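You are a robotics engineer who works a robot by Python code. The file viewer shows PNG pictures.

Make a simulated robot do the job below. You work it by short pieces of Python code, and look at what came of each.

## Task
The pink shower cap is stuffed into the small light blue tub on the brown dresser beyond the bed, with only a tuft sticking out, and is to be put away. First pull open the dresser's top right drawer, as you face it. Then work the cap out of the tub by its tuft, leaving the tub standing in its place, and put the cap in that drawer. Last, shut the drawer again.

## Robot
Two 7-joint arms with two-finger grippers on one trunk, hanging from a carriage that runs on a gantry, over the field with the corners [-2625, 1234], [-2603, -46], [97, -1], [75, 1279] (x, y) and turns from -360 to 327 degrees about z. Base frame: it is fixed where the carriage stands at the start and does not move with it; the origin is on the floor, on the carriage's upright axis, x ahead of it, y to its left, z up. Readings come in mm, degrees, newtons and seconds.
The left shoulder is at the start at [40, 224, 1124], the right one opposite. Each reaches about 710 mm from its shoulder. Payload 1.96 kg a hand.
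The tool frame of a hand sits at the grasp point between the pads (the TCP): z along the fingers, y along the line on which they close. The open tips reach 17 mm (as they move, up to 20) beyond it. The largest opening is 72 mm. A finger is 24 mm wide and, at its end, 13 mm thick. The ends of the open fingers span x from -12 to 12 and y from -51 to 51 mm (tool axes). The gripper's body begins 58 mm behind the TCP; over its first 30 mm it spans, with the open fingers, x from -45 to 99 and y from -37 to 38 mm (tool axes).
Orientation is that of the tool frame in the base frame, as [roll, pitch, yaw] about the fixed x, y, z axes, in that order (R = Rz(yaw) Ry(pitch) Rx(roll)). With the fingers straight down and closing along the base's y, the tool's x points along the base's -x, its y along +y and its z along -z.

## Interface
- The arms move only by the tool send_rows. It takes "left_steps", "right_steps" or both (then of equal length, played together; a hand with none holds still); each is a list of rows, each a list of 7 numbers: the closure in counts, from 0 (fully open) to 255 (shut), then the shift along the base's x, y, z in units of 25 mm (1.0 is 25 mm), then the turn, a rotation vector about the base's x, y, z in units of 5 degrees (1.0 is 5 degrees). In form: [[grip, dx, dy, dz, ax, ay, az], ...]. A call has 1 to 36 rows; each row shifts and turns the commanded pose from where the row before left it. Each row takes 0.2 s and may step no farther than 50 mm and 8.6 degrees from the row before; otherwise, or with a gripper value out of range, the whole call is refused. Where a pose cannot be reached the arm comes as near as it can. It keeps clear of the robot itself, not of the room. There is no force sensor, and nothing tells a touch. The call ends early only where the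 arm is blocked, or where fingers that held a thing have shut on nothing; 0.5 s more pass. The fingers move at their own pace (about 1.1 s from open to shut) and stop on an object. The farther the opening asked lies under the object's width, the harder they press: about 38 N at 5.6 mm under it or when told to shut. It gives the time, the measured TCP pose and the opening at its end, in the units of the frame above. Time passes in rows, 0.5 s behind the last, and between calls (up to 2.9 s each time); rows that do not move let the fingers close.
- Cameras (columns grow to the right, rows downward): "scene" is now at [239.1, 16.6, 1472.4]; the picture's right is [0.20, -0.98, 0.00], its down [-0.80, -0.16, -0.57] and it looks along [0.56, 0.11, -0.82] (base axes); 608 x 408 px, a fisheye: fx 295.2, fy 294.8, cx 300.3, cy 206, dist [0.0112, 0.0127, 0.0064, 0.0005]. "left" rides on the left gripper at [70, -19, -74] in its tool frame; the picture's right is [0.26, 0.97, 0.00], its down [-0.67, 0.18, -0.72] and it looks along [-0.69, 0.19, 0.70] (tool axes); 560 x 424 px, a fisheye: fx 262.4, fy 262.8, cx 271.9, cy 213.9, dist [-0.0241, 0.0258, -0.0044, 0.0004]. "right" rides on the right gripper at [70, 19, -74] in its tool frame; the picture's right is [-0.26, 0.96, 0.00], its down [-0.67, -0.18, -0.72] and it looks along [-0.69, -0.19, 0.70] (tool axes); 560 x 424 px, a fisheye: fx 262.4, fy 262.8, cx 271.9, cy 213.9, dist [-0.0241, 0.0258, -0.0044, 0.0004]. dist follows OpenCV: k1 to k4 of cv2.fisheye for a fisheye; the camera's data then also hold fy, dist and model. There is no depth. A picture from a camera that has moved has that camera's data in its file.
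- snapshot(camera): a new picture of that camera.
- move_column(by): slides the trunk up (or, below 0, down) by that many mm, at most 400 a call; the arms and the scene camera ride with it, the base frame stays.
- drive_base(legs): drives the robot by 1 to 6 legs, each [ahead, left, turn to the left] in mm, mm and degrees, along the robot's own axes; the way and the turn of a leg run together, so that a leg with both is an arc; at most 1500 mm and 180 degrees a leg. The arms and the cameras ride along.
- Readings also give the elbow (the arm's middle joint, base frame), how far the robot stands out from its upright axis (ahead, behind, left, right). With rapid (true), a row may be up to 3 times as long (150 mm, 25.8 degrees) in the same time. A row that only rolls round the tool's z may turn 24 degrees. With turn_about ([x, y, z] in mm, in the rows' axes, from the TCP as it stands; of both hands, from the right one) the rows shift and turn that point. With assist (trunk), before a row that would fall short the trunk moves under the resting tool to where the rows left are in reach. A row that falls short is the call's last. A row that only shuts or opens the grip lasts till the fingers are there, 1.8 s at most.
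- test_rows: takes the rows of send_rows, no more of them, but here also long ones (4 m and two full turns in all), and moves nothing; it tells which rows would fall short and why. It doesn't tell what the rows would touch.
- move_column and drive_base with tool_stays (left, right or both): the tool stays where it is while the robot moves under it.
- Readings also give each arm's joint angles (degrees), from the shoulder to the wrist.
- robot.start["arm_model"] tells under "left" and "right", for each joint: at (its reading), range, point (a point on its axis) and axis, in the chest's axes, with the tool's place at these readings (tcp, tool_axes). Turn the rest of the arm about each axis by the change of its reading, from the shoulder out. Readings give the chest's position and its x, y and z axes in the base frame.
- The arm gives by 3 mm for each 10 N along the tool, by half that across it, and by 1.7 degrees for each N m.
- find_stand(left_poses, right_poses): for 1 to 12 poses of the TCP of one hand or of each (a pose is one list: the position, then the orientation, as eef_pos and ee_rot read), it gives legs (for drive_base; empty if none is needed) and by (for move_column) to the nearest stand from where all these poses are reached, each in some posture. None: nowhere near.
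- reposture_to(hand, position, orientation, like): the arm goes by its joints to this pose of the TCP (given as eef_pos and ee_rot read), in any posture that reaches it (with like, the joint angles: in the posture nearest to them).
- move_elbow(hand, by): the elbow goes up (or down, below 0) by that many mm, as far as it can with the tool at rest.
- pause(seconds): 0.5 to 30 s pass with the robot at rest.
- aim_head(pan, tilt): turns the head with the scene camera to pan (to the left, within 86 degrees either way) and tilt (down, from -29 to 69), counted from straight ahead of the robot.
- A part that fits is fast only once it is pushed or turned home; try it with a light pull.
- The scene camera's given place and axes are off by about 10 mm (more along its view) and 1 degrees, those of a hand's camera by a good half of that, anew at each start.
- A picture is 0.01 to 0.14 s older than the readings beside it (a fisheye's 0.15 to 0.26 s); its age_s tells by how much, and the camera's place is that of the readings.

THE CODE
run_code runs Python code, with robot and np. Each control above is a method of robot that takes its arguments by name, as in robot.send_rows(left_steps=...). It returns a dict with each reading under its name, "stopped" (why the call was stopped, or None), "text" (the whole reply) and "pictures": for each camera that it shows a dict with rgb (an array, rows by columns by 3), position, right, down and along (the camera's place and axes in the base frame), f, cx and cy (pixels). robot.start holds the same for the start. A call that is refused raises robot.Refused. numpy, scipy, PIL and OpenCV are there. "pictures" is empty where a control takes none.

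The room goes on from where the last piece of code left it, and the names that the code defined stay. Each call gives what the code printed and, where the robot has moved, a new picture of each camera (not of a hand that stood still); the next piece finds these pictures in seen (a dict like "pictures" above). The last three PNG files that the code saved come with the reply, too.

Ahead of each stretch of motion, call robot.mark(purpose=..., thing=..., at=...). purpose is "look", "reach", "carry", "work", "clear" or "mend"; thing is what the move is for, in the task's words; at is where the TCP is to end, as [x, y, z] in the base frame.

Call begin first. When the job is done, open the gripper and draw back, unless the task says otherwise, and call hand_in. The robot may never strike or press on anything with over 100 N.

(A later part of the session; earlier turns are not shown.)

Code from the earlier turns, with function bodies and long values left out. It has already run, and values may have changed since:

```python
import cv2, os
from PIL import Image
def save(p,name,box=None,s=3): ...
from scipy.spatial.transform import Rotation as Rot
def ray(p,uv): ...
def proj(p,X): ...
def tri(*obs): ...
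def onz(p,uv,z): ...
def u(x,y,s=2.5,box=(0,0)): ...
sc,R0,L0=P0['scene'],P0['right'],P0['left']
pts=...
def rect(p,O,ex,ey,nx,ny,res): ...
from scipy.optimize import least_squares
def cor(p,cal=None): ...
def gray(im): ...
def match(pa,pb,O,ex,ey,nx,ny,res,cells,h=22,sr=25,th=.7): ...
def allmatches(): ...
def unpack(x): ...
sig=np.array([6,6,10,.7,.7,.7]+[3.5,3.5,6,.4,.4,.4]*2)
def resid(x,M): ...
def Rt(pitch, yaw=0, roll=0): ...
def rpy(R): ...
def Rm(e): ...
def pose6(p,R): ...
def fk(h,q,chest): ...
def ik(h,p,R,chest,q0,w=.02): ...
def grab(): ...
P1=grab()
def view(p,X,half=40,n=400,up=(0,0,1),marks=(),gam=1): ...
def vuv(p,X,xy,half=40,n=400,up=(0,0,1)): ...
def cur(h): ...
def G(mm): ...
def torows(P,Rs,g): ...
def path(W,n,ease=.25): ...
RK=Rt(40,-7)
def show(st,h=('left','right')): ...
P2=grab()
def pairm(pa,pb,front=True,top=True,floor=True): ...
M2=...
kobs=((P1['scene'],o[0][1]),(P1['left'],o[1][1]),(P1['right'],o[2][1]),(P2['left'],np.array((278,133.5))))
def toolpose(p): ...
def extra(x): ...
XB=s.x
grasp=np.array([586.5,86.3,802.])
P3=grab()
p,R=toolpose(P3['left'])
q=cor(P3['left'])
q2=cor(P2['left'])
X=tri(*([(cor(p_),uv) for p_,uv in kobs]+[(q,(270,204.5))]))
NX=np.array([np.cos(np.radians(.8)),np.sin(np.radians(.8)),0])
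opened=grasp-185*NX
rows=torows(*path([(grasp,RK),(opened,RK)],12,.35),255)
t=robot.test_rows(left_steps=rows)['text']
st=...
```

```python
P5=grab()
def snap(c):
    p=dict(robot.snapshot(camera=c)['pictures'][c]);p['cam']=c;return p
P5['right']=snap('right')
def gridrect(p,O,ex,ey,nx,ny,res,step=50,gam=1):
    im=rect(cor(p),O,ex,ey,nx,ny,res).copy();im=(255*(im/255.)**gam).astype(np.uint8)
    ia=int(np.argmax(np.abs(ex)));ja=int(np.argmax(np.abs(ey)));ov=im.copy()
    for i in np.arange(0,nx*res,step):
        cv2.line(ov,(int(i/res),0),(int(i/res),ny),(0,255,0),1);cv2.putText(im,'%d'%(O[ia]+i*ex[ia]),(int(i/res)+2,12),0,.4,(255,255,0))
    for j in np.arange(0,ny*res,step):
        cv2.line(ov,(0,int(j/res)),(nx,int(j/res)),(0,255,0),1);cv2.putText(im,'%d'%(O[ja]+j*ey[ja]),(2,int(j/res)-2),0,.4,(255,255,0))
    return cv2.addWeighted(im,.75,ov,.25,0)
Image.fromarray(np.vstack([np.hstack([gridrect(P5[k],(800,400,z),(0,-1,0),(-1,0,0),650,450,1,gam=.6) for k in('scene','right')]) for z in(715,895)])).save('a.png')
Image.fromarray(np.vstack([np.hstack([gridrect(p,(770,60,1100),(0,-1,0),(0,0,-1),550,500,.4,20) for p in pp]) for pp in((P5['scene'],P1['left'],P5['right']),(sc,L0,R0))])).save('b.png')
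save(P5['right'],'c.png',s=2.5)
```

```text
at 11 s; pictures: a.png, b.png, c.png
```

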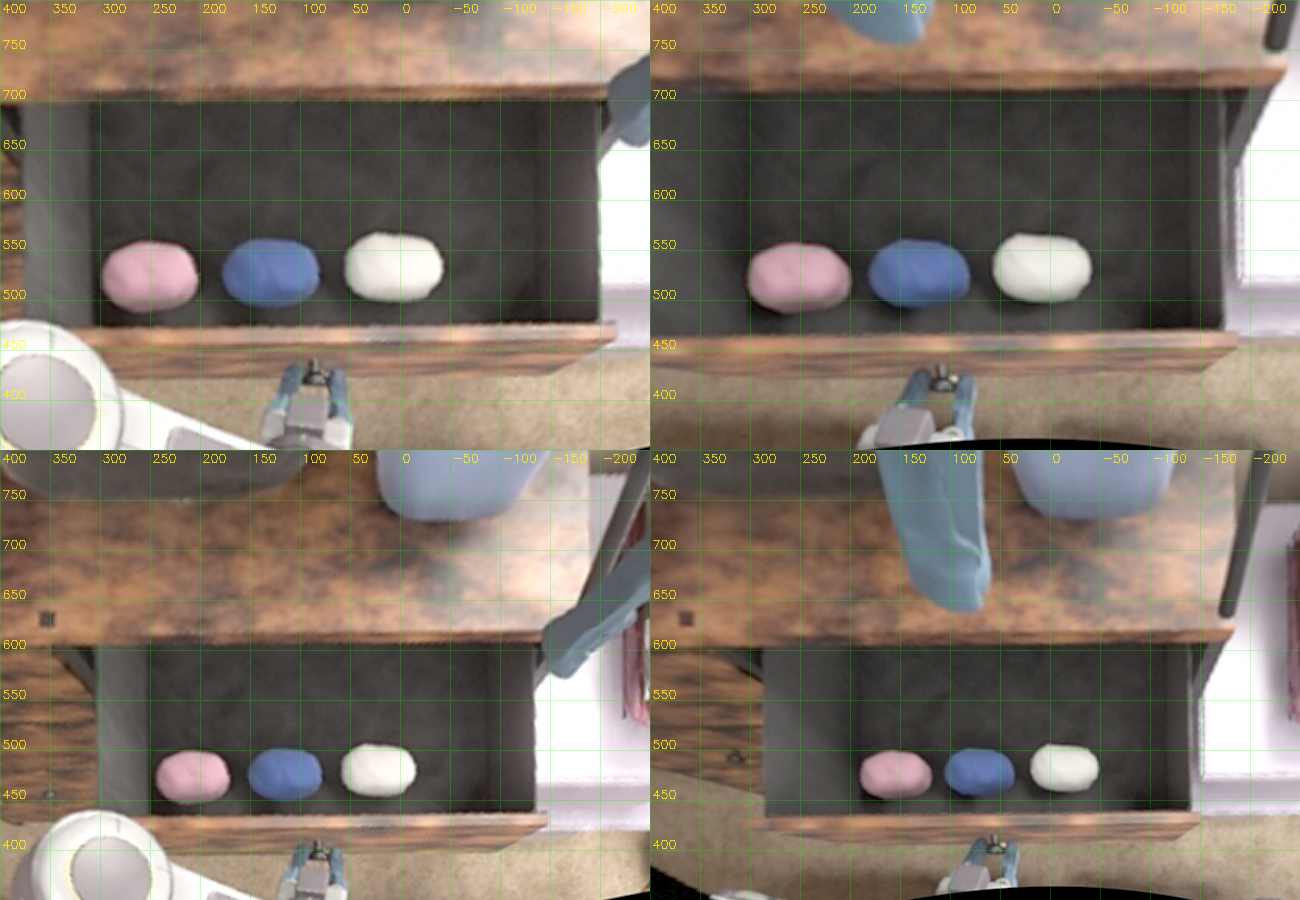

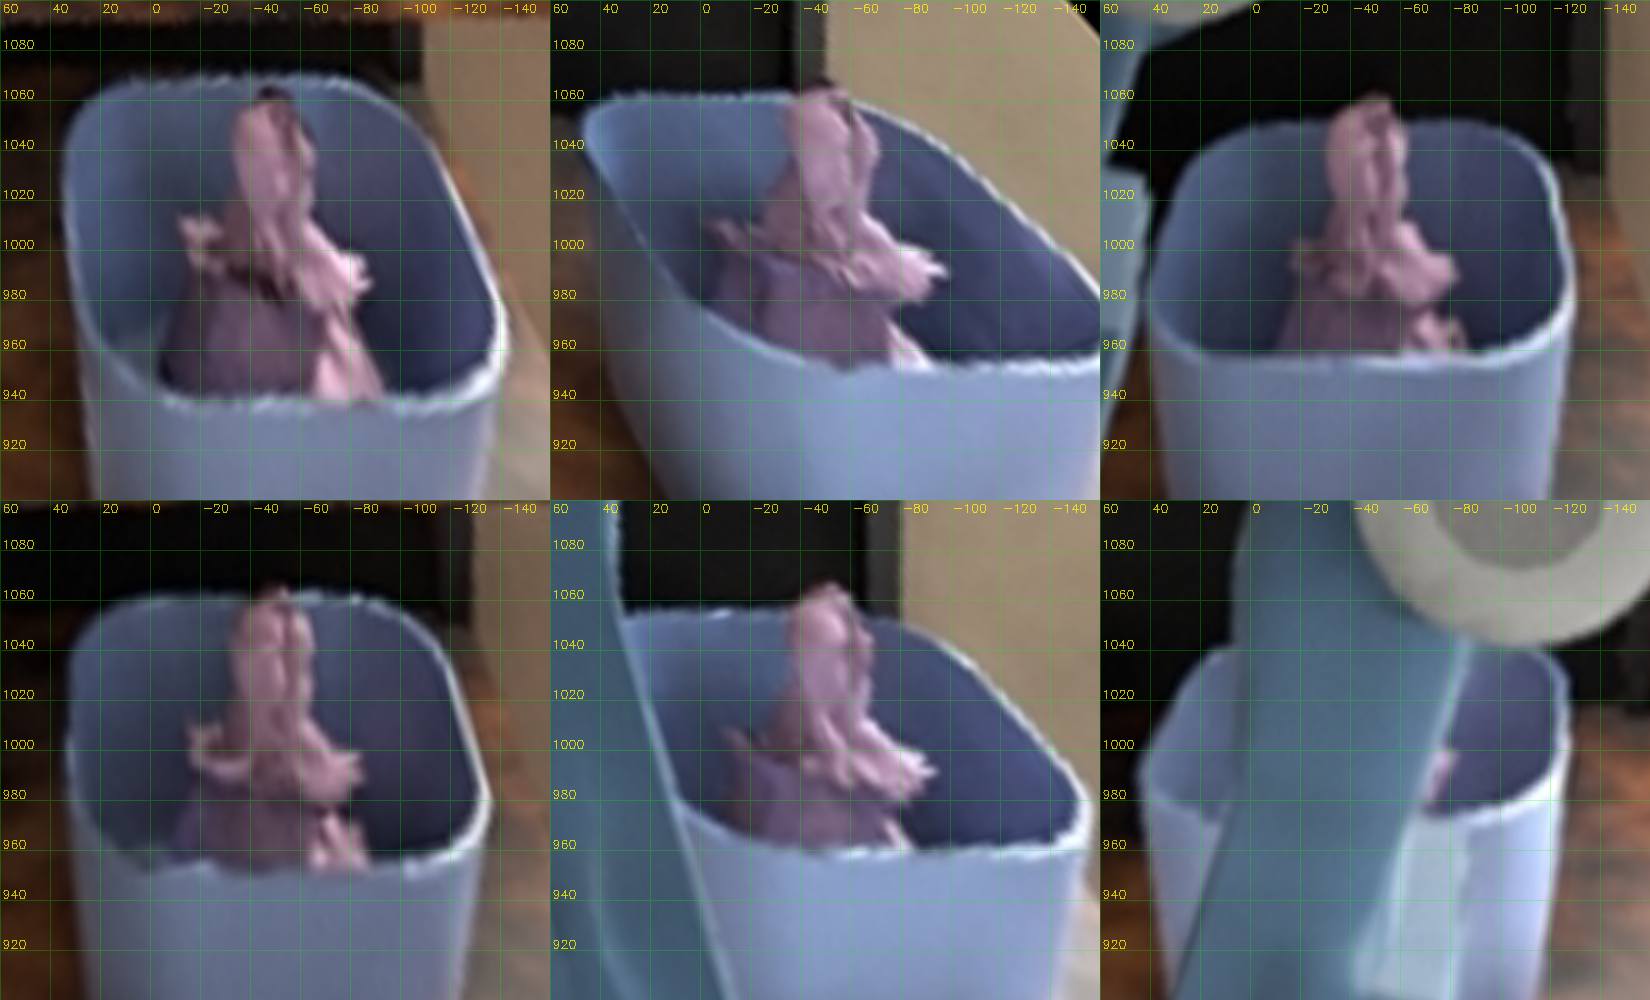

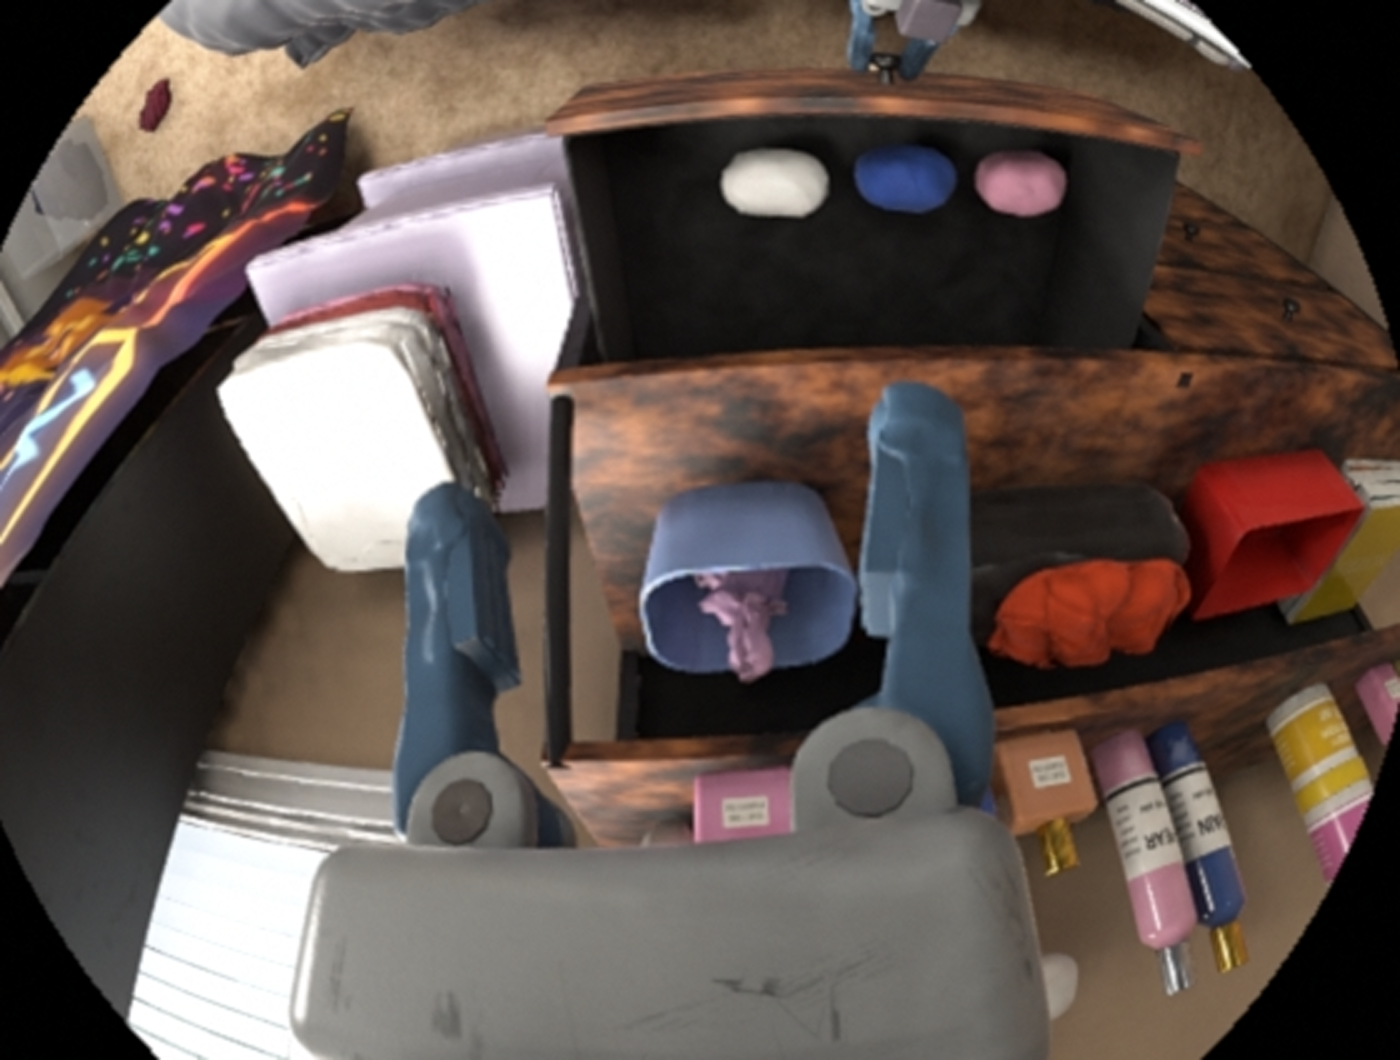

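```python
Image.fromarray(np.vstack([np.hstack([gridrect(p,(870,60,z),(0,-1,0),(-1,0,0),550,480,.4,20) for p in (P5['scene'],P1['left'],P5['right'])]) for z in(1017,)]+[np.hstack([gridrect(p,(790,60,917),(0,-1,0),(-1,0,0),550,500,.4,20) for p in (P5['scene'],P1['left'],P5['right'])])])).save('a.png')
Image.fromarray(np.vstack([np.hstack([gridrect(p,(728,60,1240),(0,-1,0),(0,0,-1),550,300,.5,20) for p in pp]) for pp in((P5['scene'],P1['left'],P5['right']),(sc,L0,R0))])).save('b.png')
```

```text
at 11 s; pictures: a.png, b.png
```

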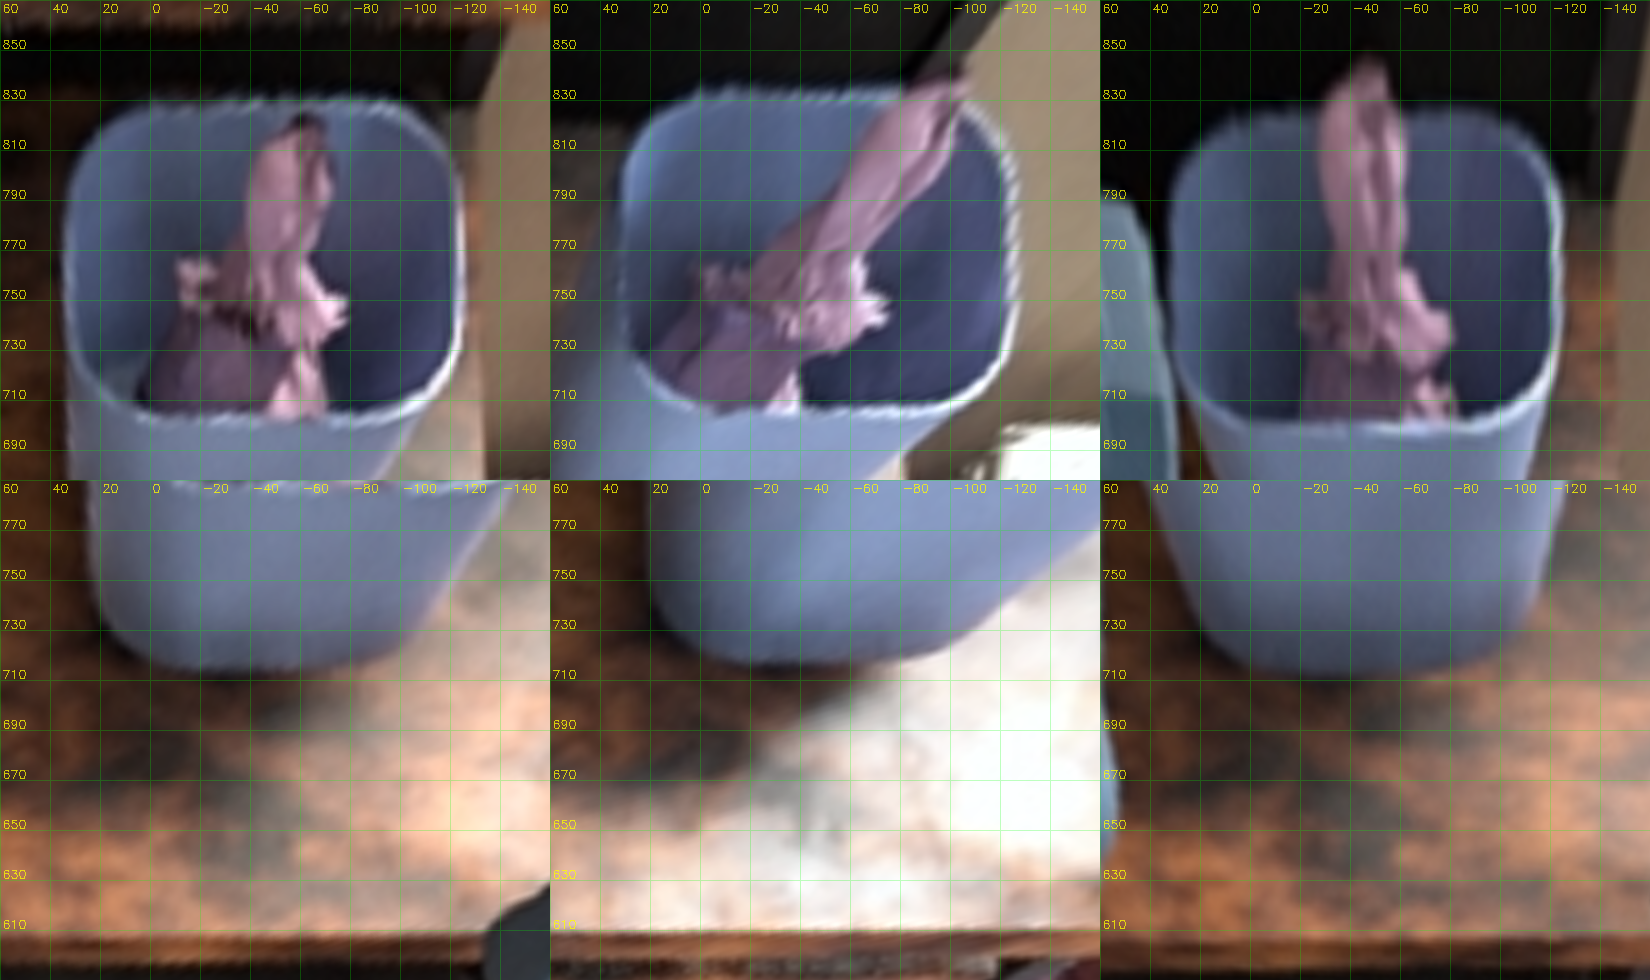

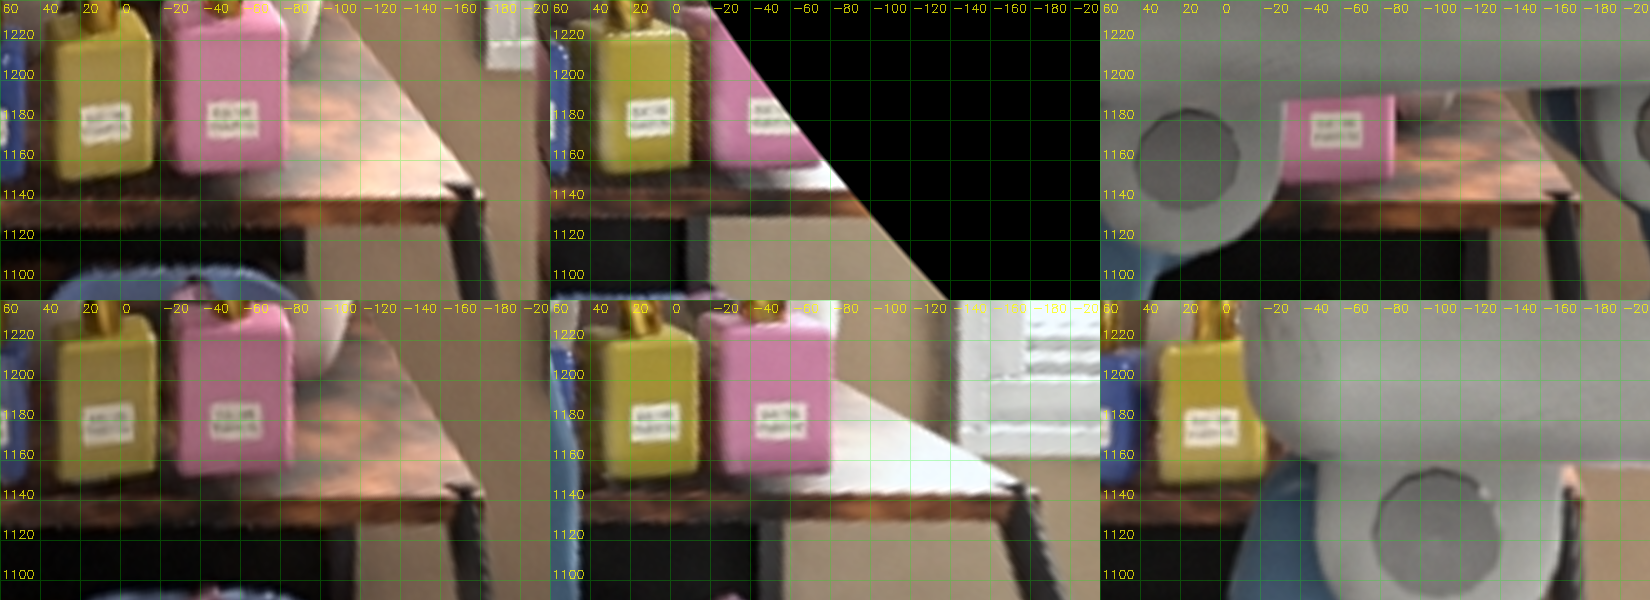

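```python
from scipy import ndimage as ndi
from scipy.optimize import minimize
def mkenv(rimx=701,rimz=1017,shx=728,shz=1127,backx=829):
    E=np.zeros((520,560),np.uint8) # x 400..960, z 860..1380
    f=lambda P:np.array([(x-400,z-860) for x,z in P],np.int32)
    cv2.fillPoly(E,[f([(shx,shz),(959,shz),(959,1379),(shx+4,1379),(shx+4,shz+15),(shx,shz+15)])],1)
    cv2.polylines(E,[f([(rimx+1,rimz),(rimx+13,917)]),f([(backx-1,rimz),(backx-13,917)])],False,1,2)
    E2=E.copy();cv2.fillPoly(E2,[f([(610,917),(959,917),(959,860),(610,860)])],1)
    sd=lambda E:ndi.distance_transform_edt(1-E)-ndi.distance_transform_edt(E)
    return E2,sd(E),sd(E2)
ENV,D1,D2=mkenv()
def dens(poly,st=3):
    o=[]
    for a,b in zip(poly,poly[1:]+poly[:1]):
        a=np.array(a,float);b=np.array(b,float);n=max(1,int(np.linalg.norm(b-a)/st));o+=[a+(b-a)*i/n for i in range(n)]
    return np.array(o)
HAND=dens([(-7,20),(7,20),(12,12),(12,-40),(18,-45),(18,-58),(99,-58),(99,-110),(45,-130),(45,-215),(-45,-215),(-45,-58),(-18,-58),(-18,-45),(-12,-40),(-12,12)])
def T2(pts,x,z,th):
    t=np.radians(th);return np.stack([x-pts[:,0]*np.sin(t)+pts[:,1]*np.cos(t),z-pts[:,0]*np.cos(t)-pts[:,1]*np.sin(t)],1)
def iT2(W,x,z,th):
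    t=np.radians(th);d=W-(x,z);return np.stack([-d[:,0]*np.sin(t)-d[:,1]*np.cos(t),d[:,0]*np.cos(t)-d[:,1]*np.sin(t)],1)
def sdv(D,W): return ndi.map_coordinates(D,[W[:,1]-860,W[:,0]-400],order=1,mode='nearest')
prof=[(32,920),(44,930),(44,955),(32,985),(34,1000),(17,1015),(17,1052),(8,1062)]
CAPW=dens([(767+r,z) for r,z in prof]+[(767-r,z) for r,z in prof[::-1]])
for th in (10,15,20,25,30,35):
    print(th,[[round(float(sdv(D2,T2(HAND,x,z,th)).min()),1) for z in (1036,1042)] for x in (756,761,766)])
def plan(g,end,N=12,capw=None):
    cap=iT2(CAPW if capw is None else capw,*g)
    init=np.array([np.interp(np.linspace(0,1,N+1),[0,.3,.65,1],[g[i],(g[0]-20,g[1]+50,g[2]-10)[i],(690,1125,g[2]-30)[i],end[i]]) for i in range(3)]).T
    def f(v):
        Q=np.vstack([g,v.reshape(-1,3),end]);r=[]
        QQ=np.vstack([Q[1:-1],(Q[1:]+Q[:-1])/2])
        for q in QQ:
            a=sdv(D2,T2(HAND,*q));W=T2(cap,*q);b=sdv(D1,W)
            r+=[np.sqrt(np.exp(-a/2.5).sum())*60,np.sqrt(np.exp(-b/2.5).sum())*60,max(0,922-W[:,1].min())]
        return np.r_[r,(np.diff(Q,2,axis=0)*(1,1,2.5)).ravel()*.6,(np.diff(Q,axis=0)*(1,1,2.5)).ravel()*.15]
    s=least_squares(f,init[1:-1].ravel(),diff_step=1e-4,max_nfev=60)
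    Q=np.vstack([g,s.x.reshape(-1,3),end])
    return Q,cap
def drawplan(Q,cap,name='a.png'):
    im=np.full(ENV.shape+(3,),255,np.uint8);im[ENV>0]=(90,90,90);im=cv2.resize(im,None,fx=2,fy=2)
    for i,q in enumerate(Q):
        print(q,round(sdv(D2,T2(HAND,*q)).min(),1),round(sdv(D1,T2(cap,*q)).min(),1))
        if i%3==0:
            for P,c in((HAND,(0,0,255)),(cap,(255,0,150))): cv2.polylines(im,[((T2(P,*q)-(400,860))*2).astype(np.int32)],True,c,1)
    Image.fromarray(im[::-1]).save(name)
Q,cap=plan(np.array([761,1039,25.]),np.array([600,1160,0.]));drawplan(Q,cap)
```

```text
10 [[7.3, 8.3], [2.3, 3.4], [-1.6, -1.7]]
15 [[9.8, 11.4], [5.1, 6.6], [-0.3, 1.9]]
20 [[12.8, 14.9], [8.2, 10.2], [3.6, 5.5]]
25 [[16.3, 18.7], [11.7, 14.2], [7.1, 9.7]]
30 [[19.8, 14.6], [15.6, 12.2], [11.3, 9.6]]
35 [[13.5, 8.7], [10.6, 5.7], [7.8, 2.9]]
[ 761. 1039.   25.] 12.9 5.1
[ 733.6 1078.4    9.7] 35.0 12.1
[ 715.7 1088.1   -3.9] 26.1 14.7
[ 705.3 1088.9  -13.7] 26.7 17.8
[ 700.6 1088.9  -19.9] 25.5 21.2
[ 697.3 1092.2  -23.6] 21.3 23.4
[ 690.3 1098.6  -25.7] 23.3 22.1
[ 673.5 1109.   -25.9] 36.9 11.6
[ 646.  1131.4  -21.1] 60.8 10.8
[ 629.4 1144.1  -13.4] 77.6 18.9
[ 618.8 1151.8   -7.5] 88.6 29.0
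[ 609.1 1156.5   -3.3] 98.9 40.7
[ 600. 1160.    0.] 108.6 52.1
at 11 s; pictures: a.png
```

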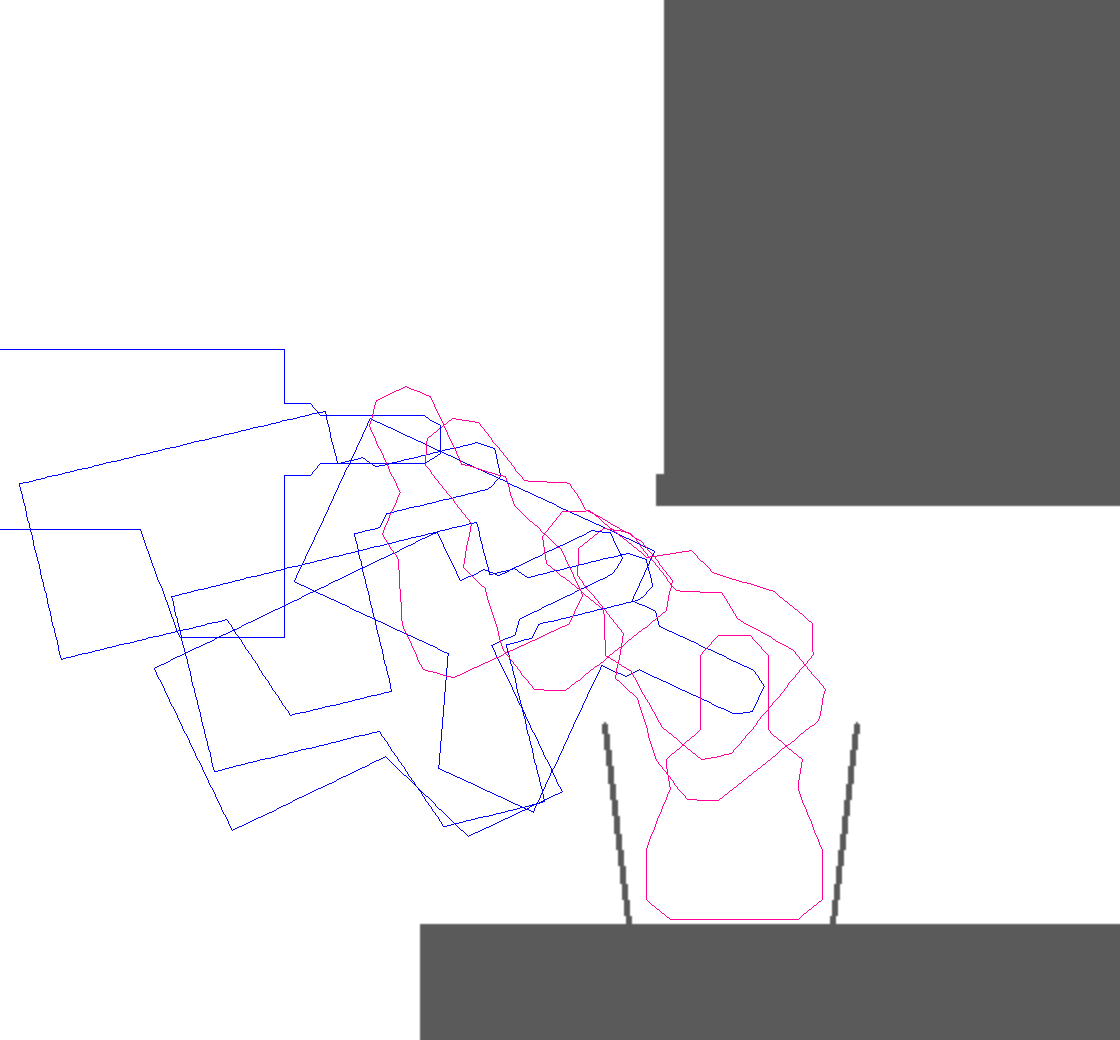

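```python
RG=Rt(27,1)
tg=np.array([761,-45.5,1039.]);pre2=np.array([685,-47,1072.])
rows=torows(*path([cur('right'),(pre2,RG)],12),G(58))
ex=[(pre2,RG),(tg,RG)]+[((q[0],-46,q[1]),Rt(q[2],1)) for q in Q[1:]]
r2=torows(np.array([e[0] for e in ex]),[e[1] for e in ex],G(58))
print(np.abs(np.array(rows)).max(0))
t=robot.test_rows(right_steps=rows+r2)['text'];print(t)
if 'every row' in t:
    robot.mark(purpose="reach",thing="pink shower cap's tuft",at=tg.tolist())
    st=robot.send_rows(right_steps=rows);show(st)
```

```text
[50.   1.   0.1  0.7  0.1  1.3  0.2]
every row is in reach
t 13.5 stopped None chest [89.9, 7.1, 1123.6]
left [403.0, 83.9, 802.0] [-179.7, 50.0, 173.1] 21.6 [85.7, -7.4, 51.9, 115.9, 79.1, 67.5, 27.9] [347.5, 229.6, 1089.6]
right [683.9, -46.7, 1071.1] [179.8, 62.8, -179.2] 58.0 [134.1, 12.0, 39.9, 94.7, 46.2, 23.0, -1.5] [378.9, -199.2, 1289.8]
at 13 s; pictures: scene, right
```

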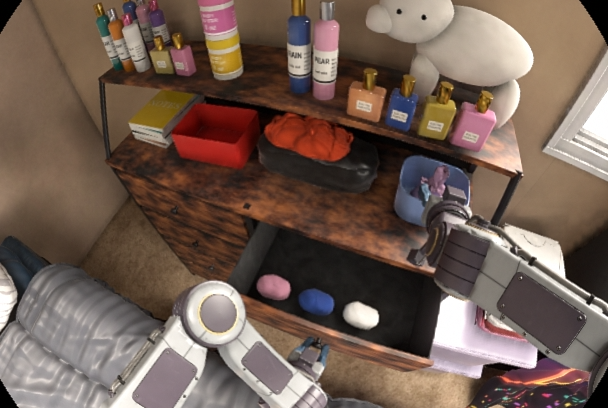

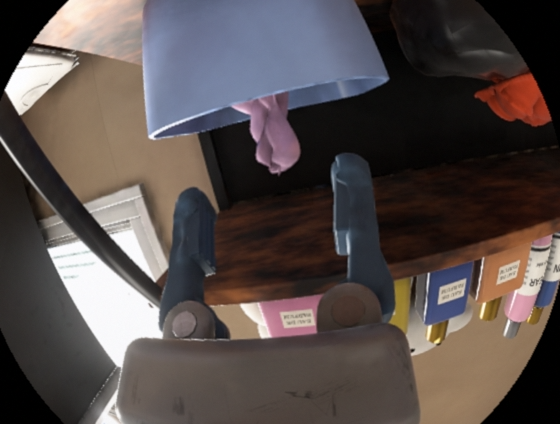

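```python
P6=grab()
p,R=toolpose(P6['right']);print(p,rpy(R));q=cor(P6['right']);print(q['position'],R.T@(q['position']-p))
im=cv2.resize(P6['right']['rgb'][70:290,140:400],None,fx=5,fy=5,interpolation=cv2.INTER_CUBIC);im=(255*(im/255.)**.7).astype(np.uint8)
for qq,c in((q,(0,255,0)),(P6['right'],(255,255,0))):
  for s_ in(-29,29):
    for v in ((0,s_,0),(0,s_,19),(9,s_,0),(-9,s_,0)):
        a=(proj(qq,p+R@np.array(v))[0]-(140,70)+.5)*5;cv2.drawMarker(im,tuple(int(x) for x in a),c,0,10,1)
Image.fromarray(im).save('a.png')
Image.fromarray(np.hstack([gridrect(P6['right'],(x,60,1200),(0,-1,0),(0,0,-1),550,600,.4,20,.7) for x in (701,728,767)])).save('b.png')
save(P6['scene'],'c.png',(385,140,505,280),8)
```

```text
[ 685.1  -47.3 1070.3] [ 179.8   62.9 -179.1]
[ 587.4  -25.7 1034. ] [ 76.7  23.3 -70. ]
at 13 s; pictures: a.png, b.png, c.png
```

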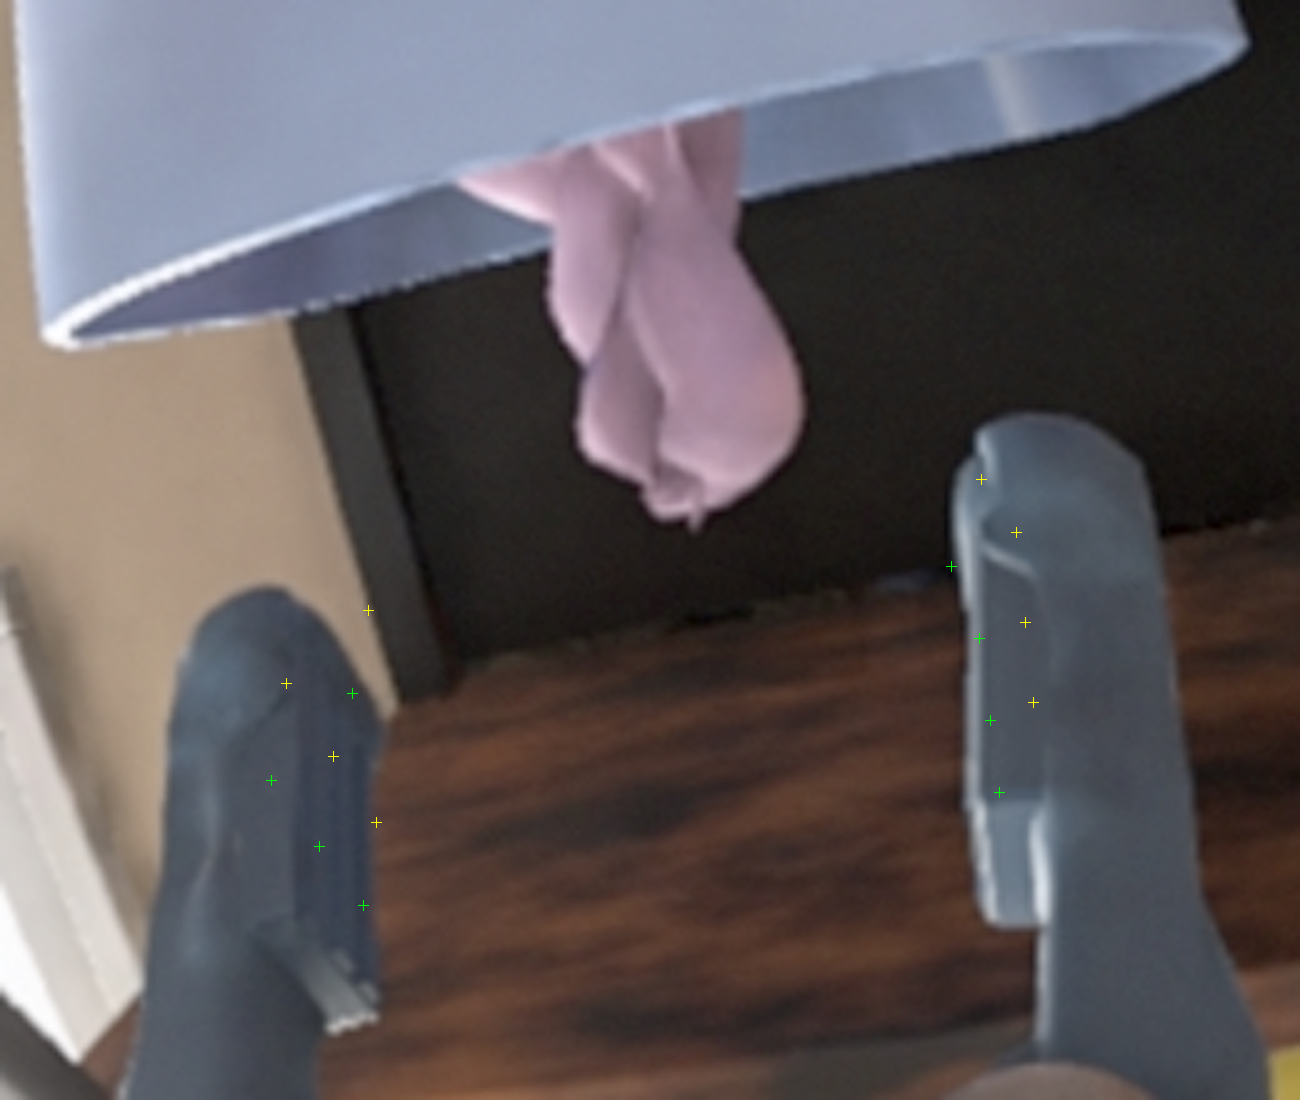

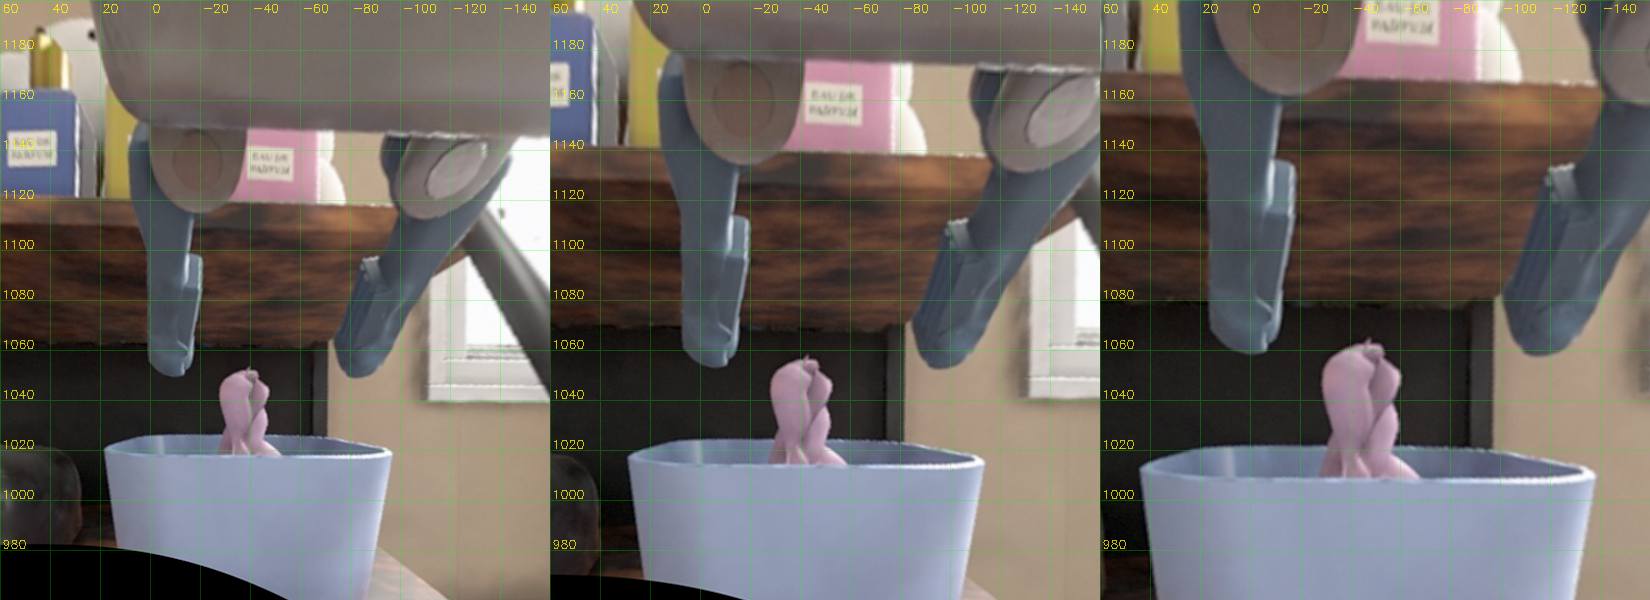

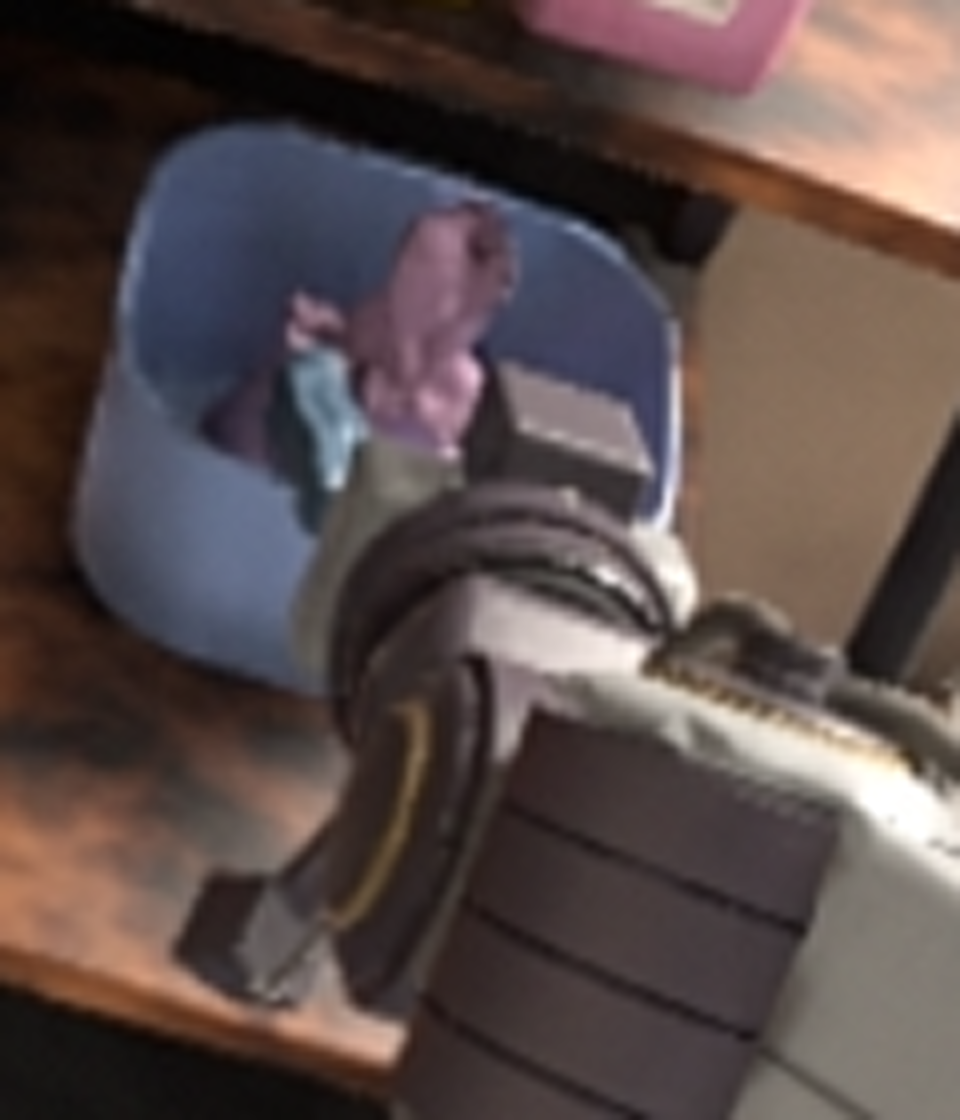

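```python
PICS=[sc,L0,R0,P1['scene'],P1['left'],P1['right'],P6['right']]
ims=[gridrect(p,(740,320,1280),(0,-1,0),(0,0,-1),880,330,.6,60,.8) for p in PICS]
ims.append(np.zeros_like(ims[0]))
Image.fromarray(np.vstack([np.hstack(ims[i:i+2]) for i in (0,2,4,6)])).save('a.png')
KO=np.array([592,85.6,797])-184*NX
Image.fromarray(np.hstack([view(P5[k],KO,50,500,up=(1,0,0),marks=[KO],gam=.6) for k in('scene','right')])).save('b.png')
```

```text
at 13 s; pictures: a.png, b.png
```

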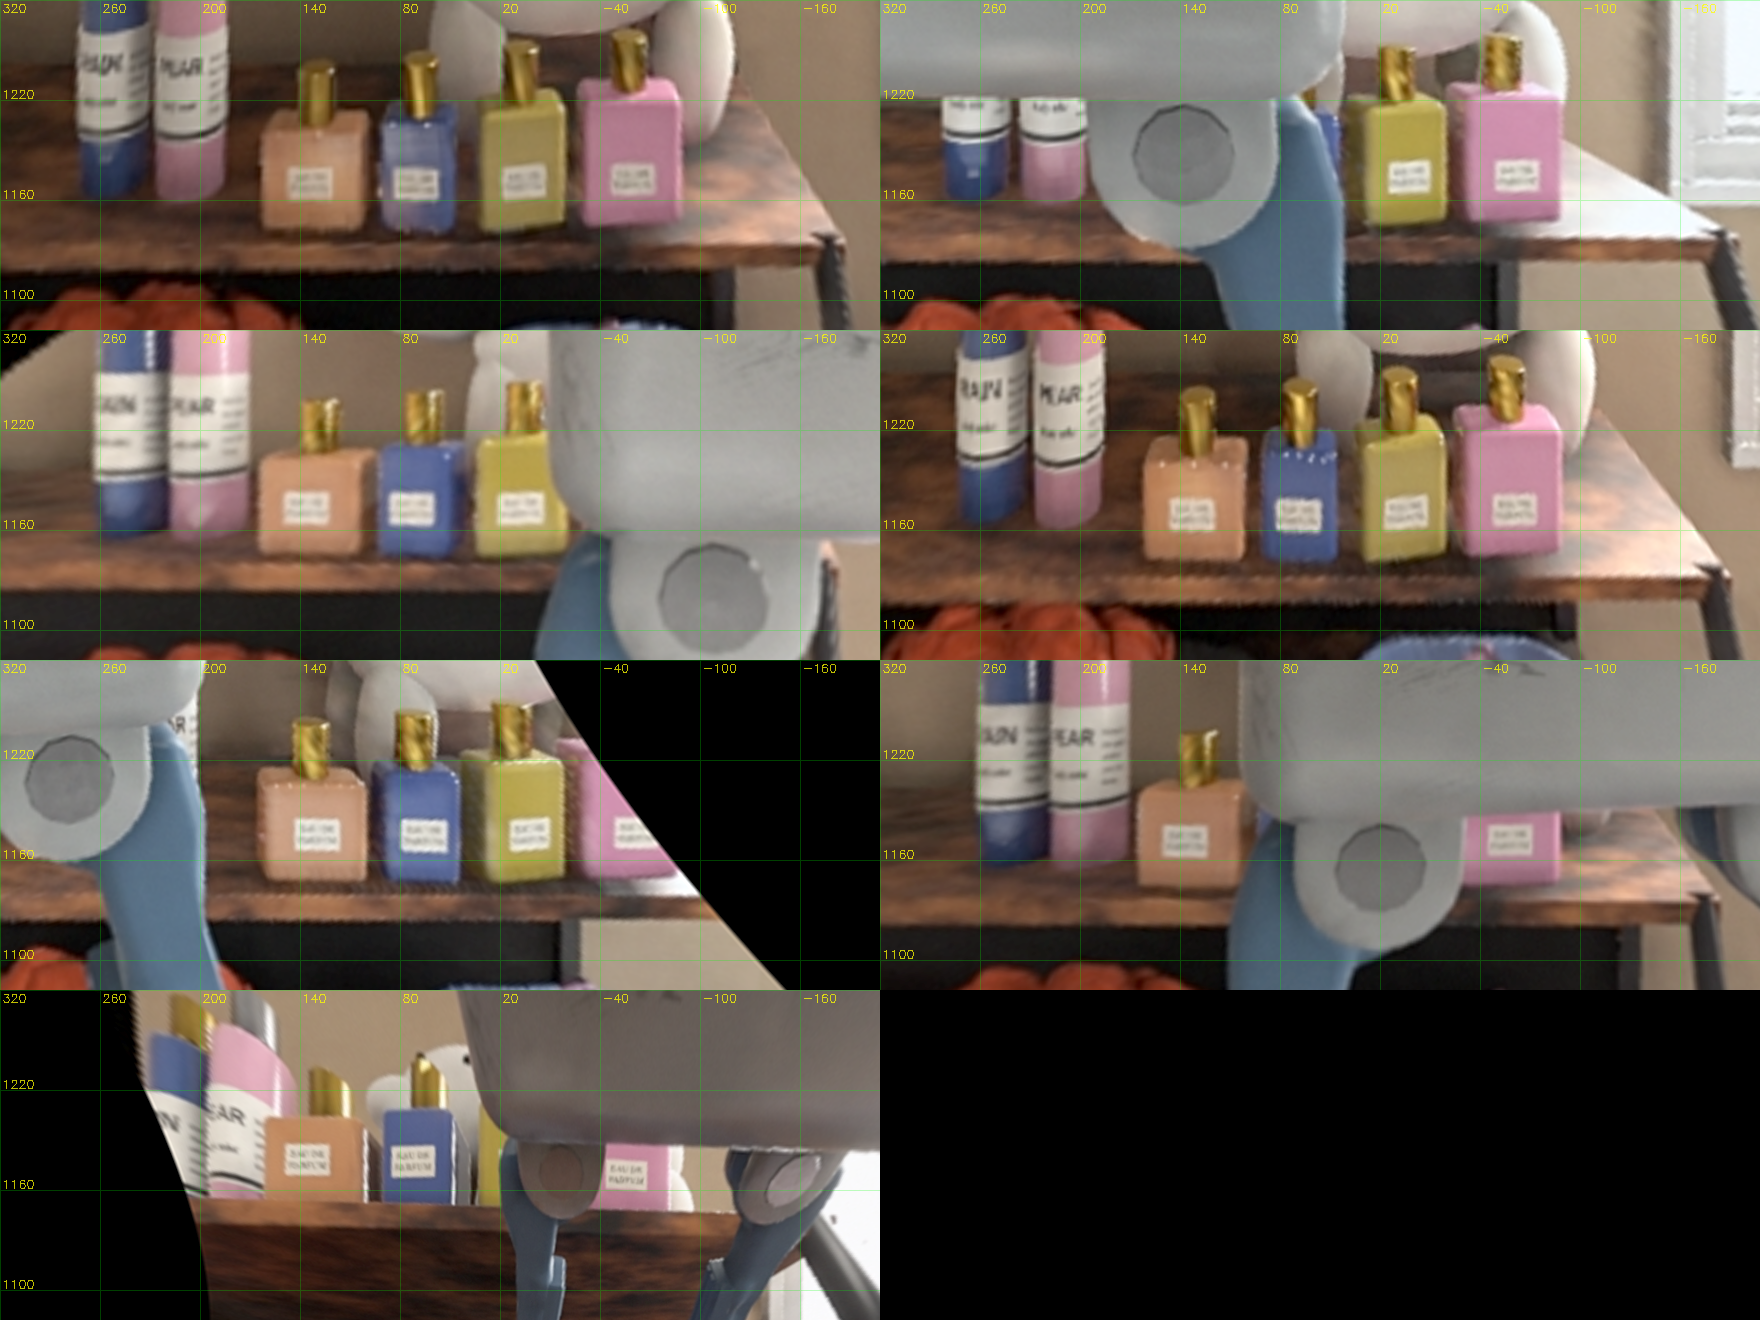

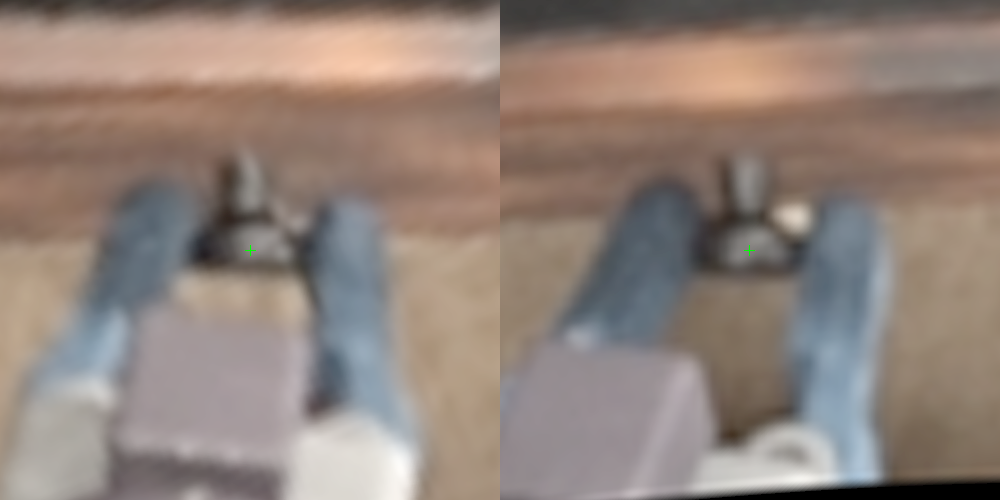

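```python
def luv(i,x,y):
    x-=880*(i%2);y-=330*(i//2);return (PICS[i],proj(cor(PICS[i]),np.array([740,320-.6*x,1280-.6*y]))[0])
LAB={'orange':[luv(0,310,184),luv(2,307,508),luv(3,1192,513),luv(4,317,835),luv(5,1185,841),luv(6,307,1160)],
'blue':[luv(0,416,185),luv(2,412,509),luv(3,1298,514),luv(4,423,836),luv(6,413,1162)],
'yel':[luv(0,524,182),luv(1,1409,178),luv(2,521,508),luv(3,1406,512),luv(4,529,834)],
'pink':[luv(0,632,179),luv(1,1517,175),luv(3,1514,509),luv(5,1510,840),luv(6,626,1175)]}
M3=[m for m in M2 if m[0]!='free']+[('free',kobs+((P3['left'],np.array((270,204.5))),))]+[('free',tuple(pts[k])) for k in('knob','square')]+[('free',tuple(v)) for v in LAB.values()]
M3.append(('free',((P5['scene'],vuv(P5['scene'],KO,(247,247),50,500,(1,0,0))[1]),(P5['right'],vuv(P5['right'],KO,(248,250),50,500,(1,0,0))[1]),(P5['left'],np.array((267,206.))))))
edge=[luv(6,205,1199),luv(6,480,1206),luv(6,730,1212),luv(5,900,899),luv(5,1200,898),luv(5,1650,899),luv(4,260,895),luv(4,680,894),luv(0,100,246),luv(0,760,244),luv(3,950,577),luv(3,1650,574)]
pl=[];idx={}
def pi(p):
    if id(p) not in idx: idx[id(p)]=len(pl);pl.append(p)
    return idx[id(p)]
OB=[(j,pi(p),uv[0],uv[1]) for j,(k,o_) in enumerate(M3) for p,uv in o_];OB=np.array(OB)
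oj=OB[:,0].astype(int);oi=OB[:,1].astype(int)
def Mx(p):
    U_,_,Vt=np.linalg.svd(np.stack([p['right'],p['down'],p['along']],1));return U_@Vt
def camray(p,uv): return Mx(p).T@ray(p,uv)[1]
dc=np.array([camray(pl[i],uv) for i,uv in zip(oi,OB[:,2:])])
ei=np.array([pi(p) for p,uv in edge]);ed=np.array([camray(p,uv) for p,uv in edge])
M0=np.array([Mx(p) for p in pl]);C0=np.array([p['position'] for p in pl]);ci=np.array([('scene','left','right').index(p['cam']) for p in pl])
kinds=np.array([k for k,_ in M3]);NP=len(pl)
FING=[(P2['left'],[(u(872,545,5,(160,90)),25,9),(u(893,815,5,(160,90)),25,9),(u(801,640,5,(160,90)),25,-9),(u(803,908,5,(160,90)),25,-9)],[(u(250,540,5,(160,90)),-25,0),(u(238,700,5,(160,90)),-25,0)],[u(893,817,5,(160,90)),u(803,912,5,(160,90))],25),
(P6['right'],[(u(296,700,5,(140,70)),-29,9),(u(294,915,5,(140,70)),-29,9),(u(372,790,5,(140,70)),-29,-9),(u(378,990,5,(140,70)),-29,-9)],[(u(974,650,5,(140,70)),29,0),(u(976,790,5,(140,70)),29,0)],[u(293,925,5,(140,70)),u(379,1012,5,(140,70))],-29)]
def fing(cal):
    r=[];cs=[]
    for p,A,B,Cn,y in FING:
        pT,RT=toolpose(p);q=cor(p,cal)
        def tr(uv):
            o_,d=ray(q,uv);return RT.T@(o_-pT),RT.T@d
        def yy(L): 
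            return np.mean([(lambda o_,d:(o_+d*(xx-o_[0])/d[0])[1])(*tr(uv)) for uv,_,xx in L])
        r.append((yy(A)+yy(B))/2)
        cs.append(np.mean([(lambda o_,d:(o_+d*(xx-o_[0])/d[0])[2])(*tr(uv)) for uv,xx in zip(Cn,(9,-9))]))
    return np.array(r),np.array(cs)
def ba(x,ret=False):
    c=x[:18].reshape(3,6)[ci];n_=x[23:].reshape(NP,6)
    Cc=C0+np.einsum('nij,nj->ni',M0,c[:,:3])+n_[:,:3]
    Mc=M0@Rot.from_rotvec(np.radians(c[:,3:]+n_[:,3:])).as_matrix()
    d=np.einsum('nij,nj->ni',Mc[oi],dc);o_=Cc[oi]
    A=np.eye(3)-d[:,:,None]*d[:,None,:]
    AA=np.zeros((len(M3),3,3));bb=np.zeros((len(M3),3));np.add.at(AA,oj,A);np.add.at(bb,oj,np.einsum('nij,nj->ni',A,o_))
    a=np.radians(x[19]);nf=np.array([np.cos(a),np.sin(a),0]);ez=np.array([0,0,1.])
    for k,n,dd in(('front',nf,x[18]),('top',ez,x[20]),('floor',ez,0)):
        AA[kinds==k]+=100*np.outer(n,n);bb[kinds==k]+=100*n*dd
    X=np.linalg.solve(AA,bb[...,None])[...,0]
    v=X[oj]-o_;v/=np.linalg.norm(v,axis=1)[:,None]
    r=((v-d)*270/np.where(kinds[oj]=='free',.4,.35)[:,None]).ravel();r=np.sign(r)*np.sqrt(4*np.log1p(r*r/4))
    de=np.einsum('nij,nj->ni',Mc[ei],ed);t=(x[21]-Cc[ei]@nf)/(de@nf);re=(Cc[ei,2]+t*de[:,2]-x[22])/1.
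    fy,fc=fing(unpack(x))
    if ret: return X,re,fy,fc
    return np.r_[r,re,x[:18]/sig,(n_/np.array([.7,.7,.7,.1,.1,.1])).ravel(),fy/.5,(fc[0]-fc[1])/1.2]
x0=np.r_[XB,728,1143,np.zeros(NP*6)]
s=least_squares(ba,x0,max_nfev=30);np.set_printoptions(precision=2)
print(s.x[:23],s.cost,len(s.fun));print(np.sqrt(np.diag(np.linalg.inv(s.jac.T@s.jac)))[:23])
X,re,fy,fc=ba(s.x,True);print(X[-8:],re,fy,fc);print(s.x[23:].reshape(NP,6));np.set_printoptions(precision=1)
```

```text
[  -6.25    6.61   -4.9    -0.06   -0.91   -0.09    0.12   -2.46   -3.15   -0.33    0.05    0.19    2.33   -4.15   -5.59   -0.55   -0.15    0.06
  614.31    1.02  919.18  728.43 1147.85] 77.88337784775227 2052
[1.06 1.14 1.3  0.1  0.11 0.11 0.47 0.88 0.97 0.09 0.11 0.1  0.51 0.9  0.99 0.1  0.11 0.1  0.92 0.1  0.97 0.92 0.88]
[[ 595.25   84.58  798.71]
 [ 596.93   84.77  798.63]
 [ 620.56  341.76  919.44]
 [ 733.94  134.24 1178.56]
 [ 734.35   71.85 1178.37]
 [ 737.4     8.   1178.49]
 [ 741.25  -57.19 1178.47]
 [ 411.09   81.94  799.67]] [ 0.1  -0.13 -0.13  0.12  0.77  0.31 -0.16  0.66 -1.52 -0.57 -0.18  0.73] [-0.25  0.33] [-21.04 -20.13]
[[-0.07  0.05  0.36  0.03  0.04  0.01]
 [ 0.41  0.51  1.27 -0.09  0.03 -0.04]
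 [ 0.28  0.32 -0.94 -0.02  0.02 -0.03]
 [ 0.09 -0.09 -0.38 -0.01 -0.03 -0.03]
 [-0.93 -0.37 -0.22  0.05  0.05 -0.02]
 [-0.2   0.21  0.04  0.04 -0.05  0.  ]
 [ 0.94  0.38  0.48 -0.02 -0.04  0.08]
 [ 0.07 -0.92 -0.26  0.02 -0.04 -0.  ]
 [-0.58 -0.08 -0.21 -0.02  0.01 -0.02]
 [-0.13  0.1  -0.02 -0.02 -0.03  0.02]
 [ 0.1   0.31  0.1  -0.02  0.04  0.05]
 [ 0.02 -0.42 -0.08  0.01 -0.02 -0.  ]]
at 13 s; pictures: none, as the robot has not moved
```

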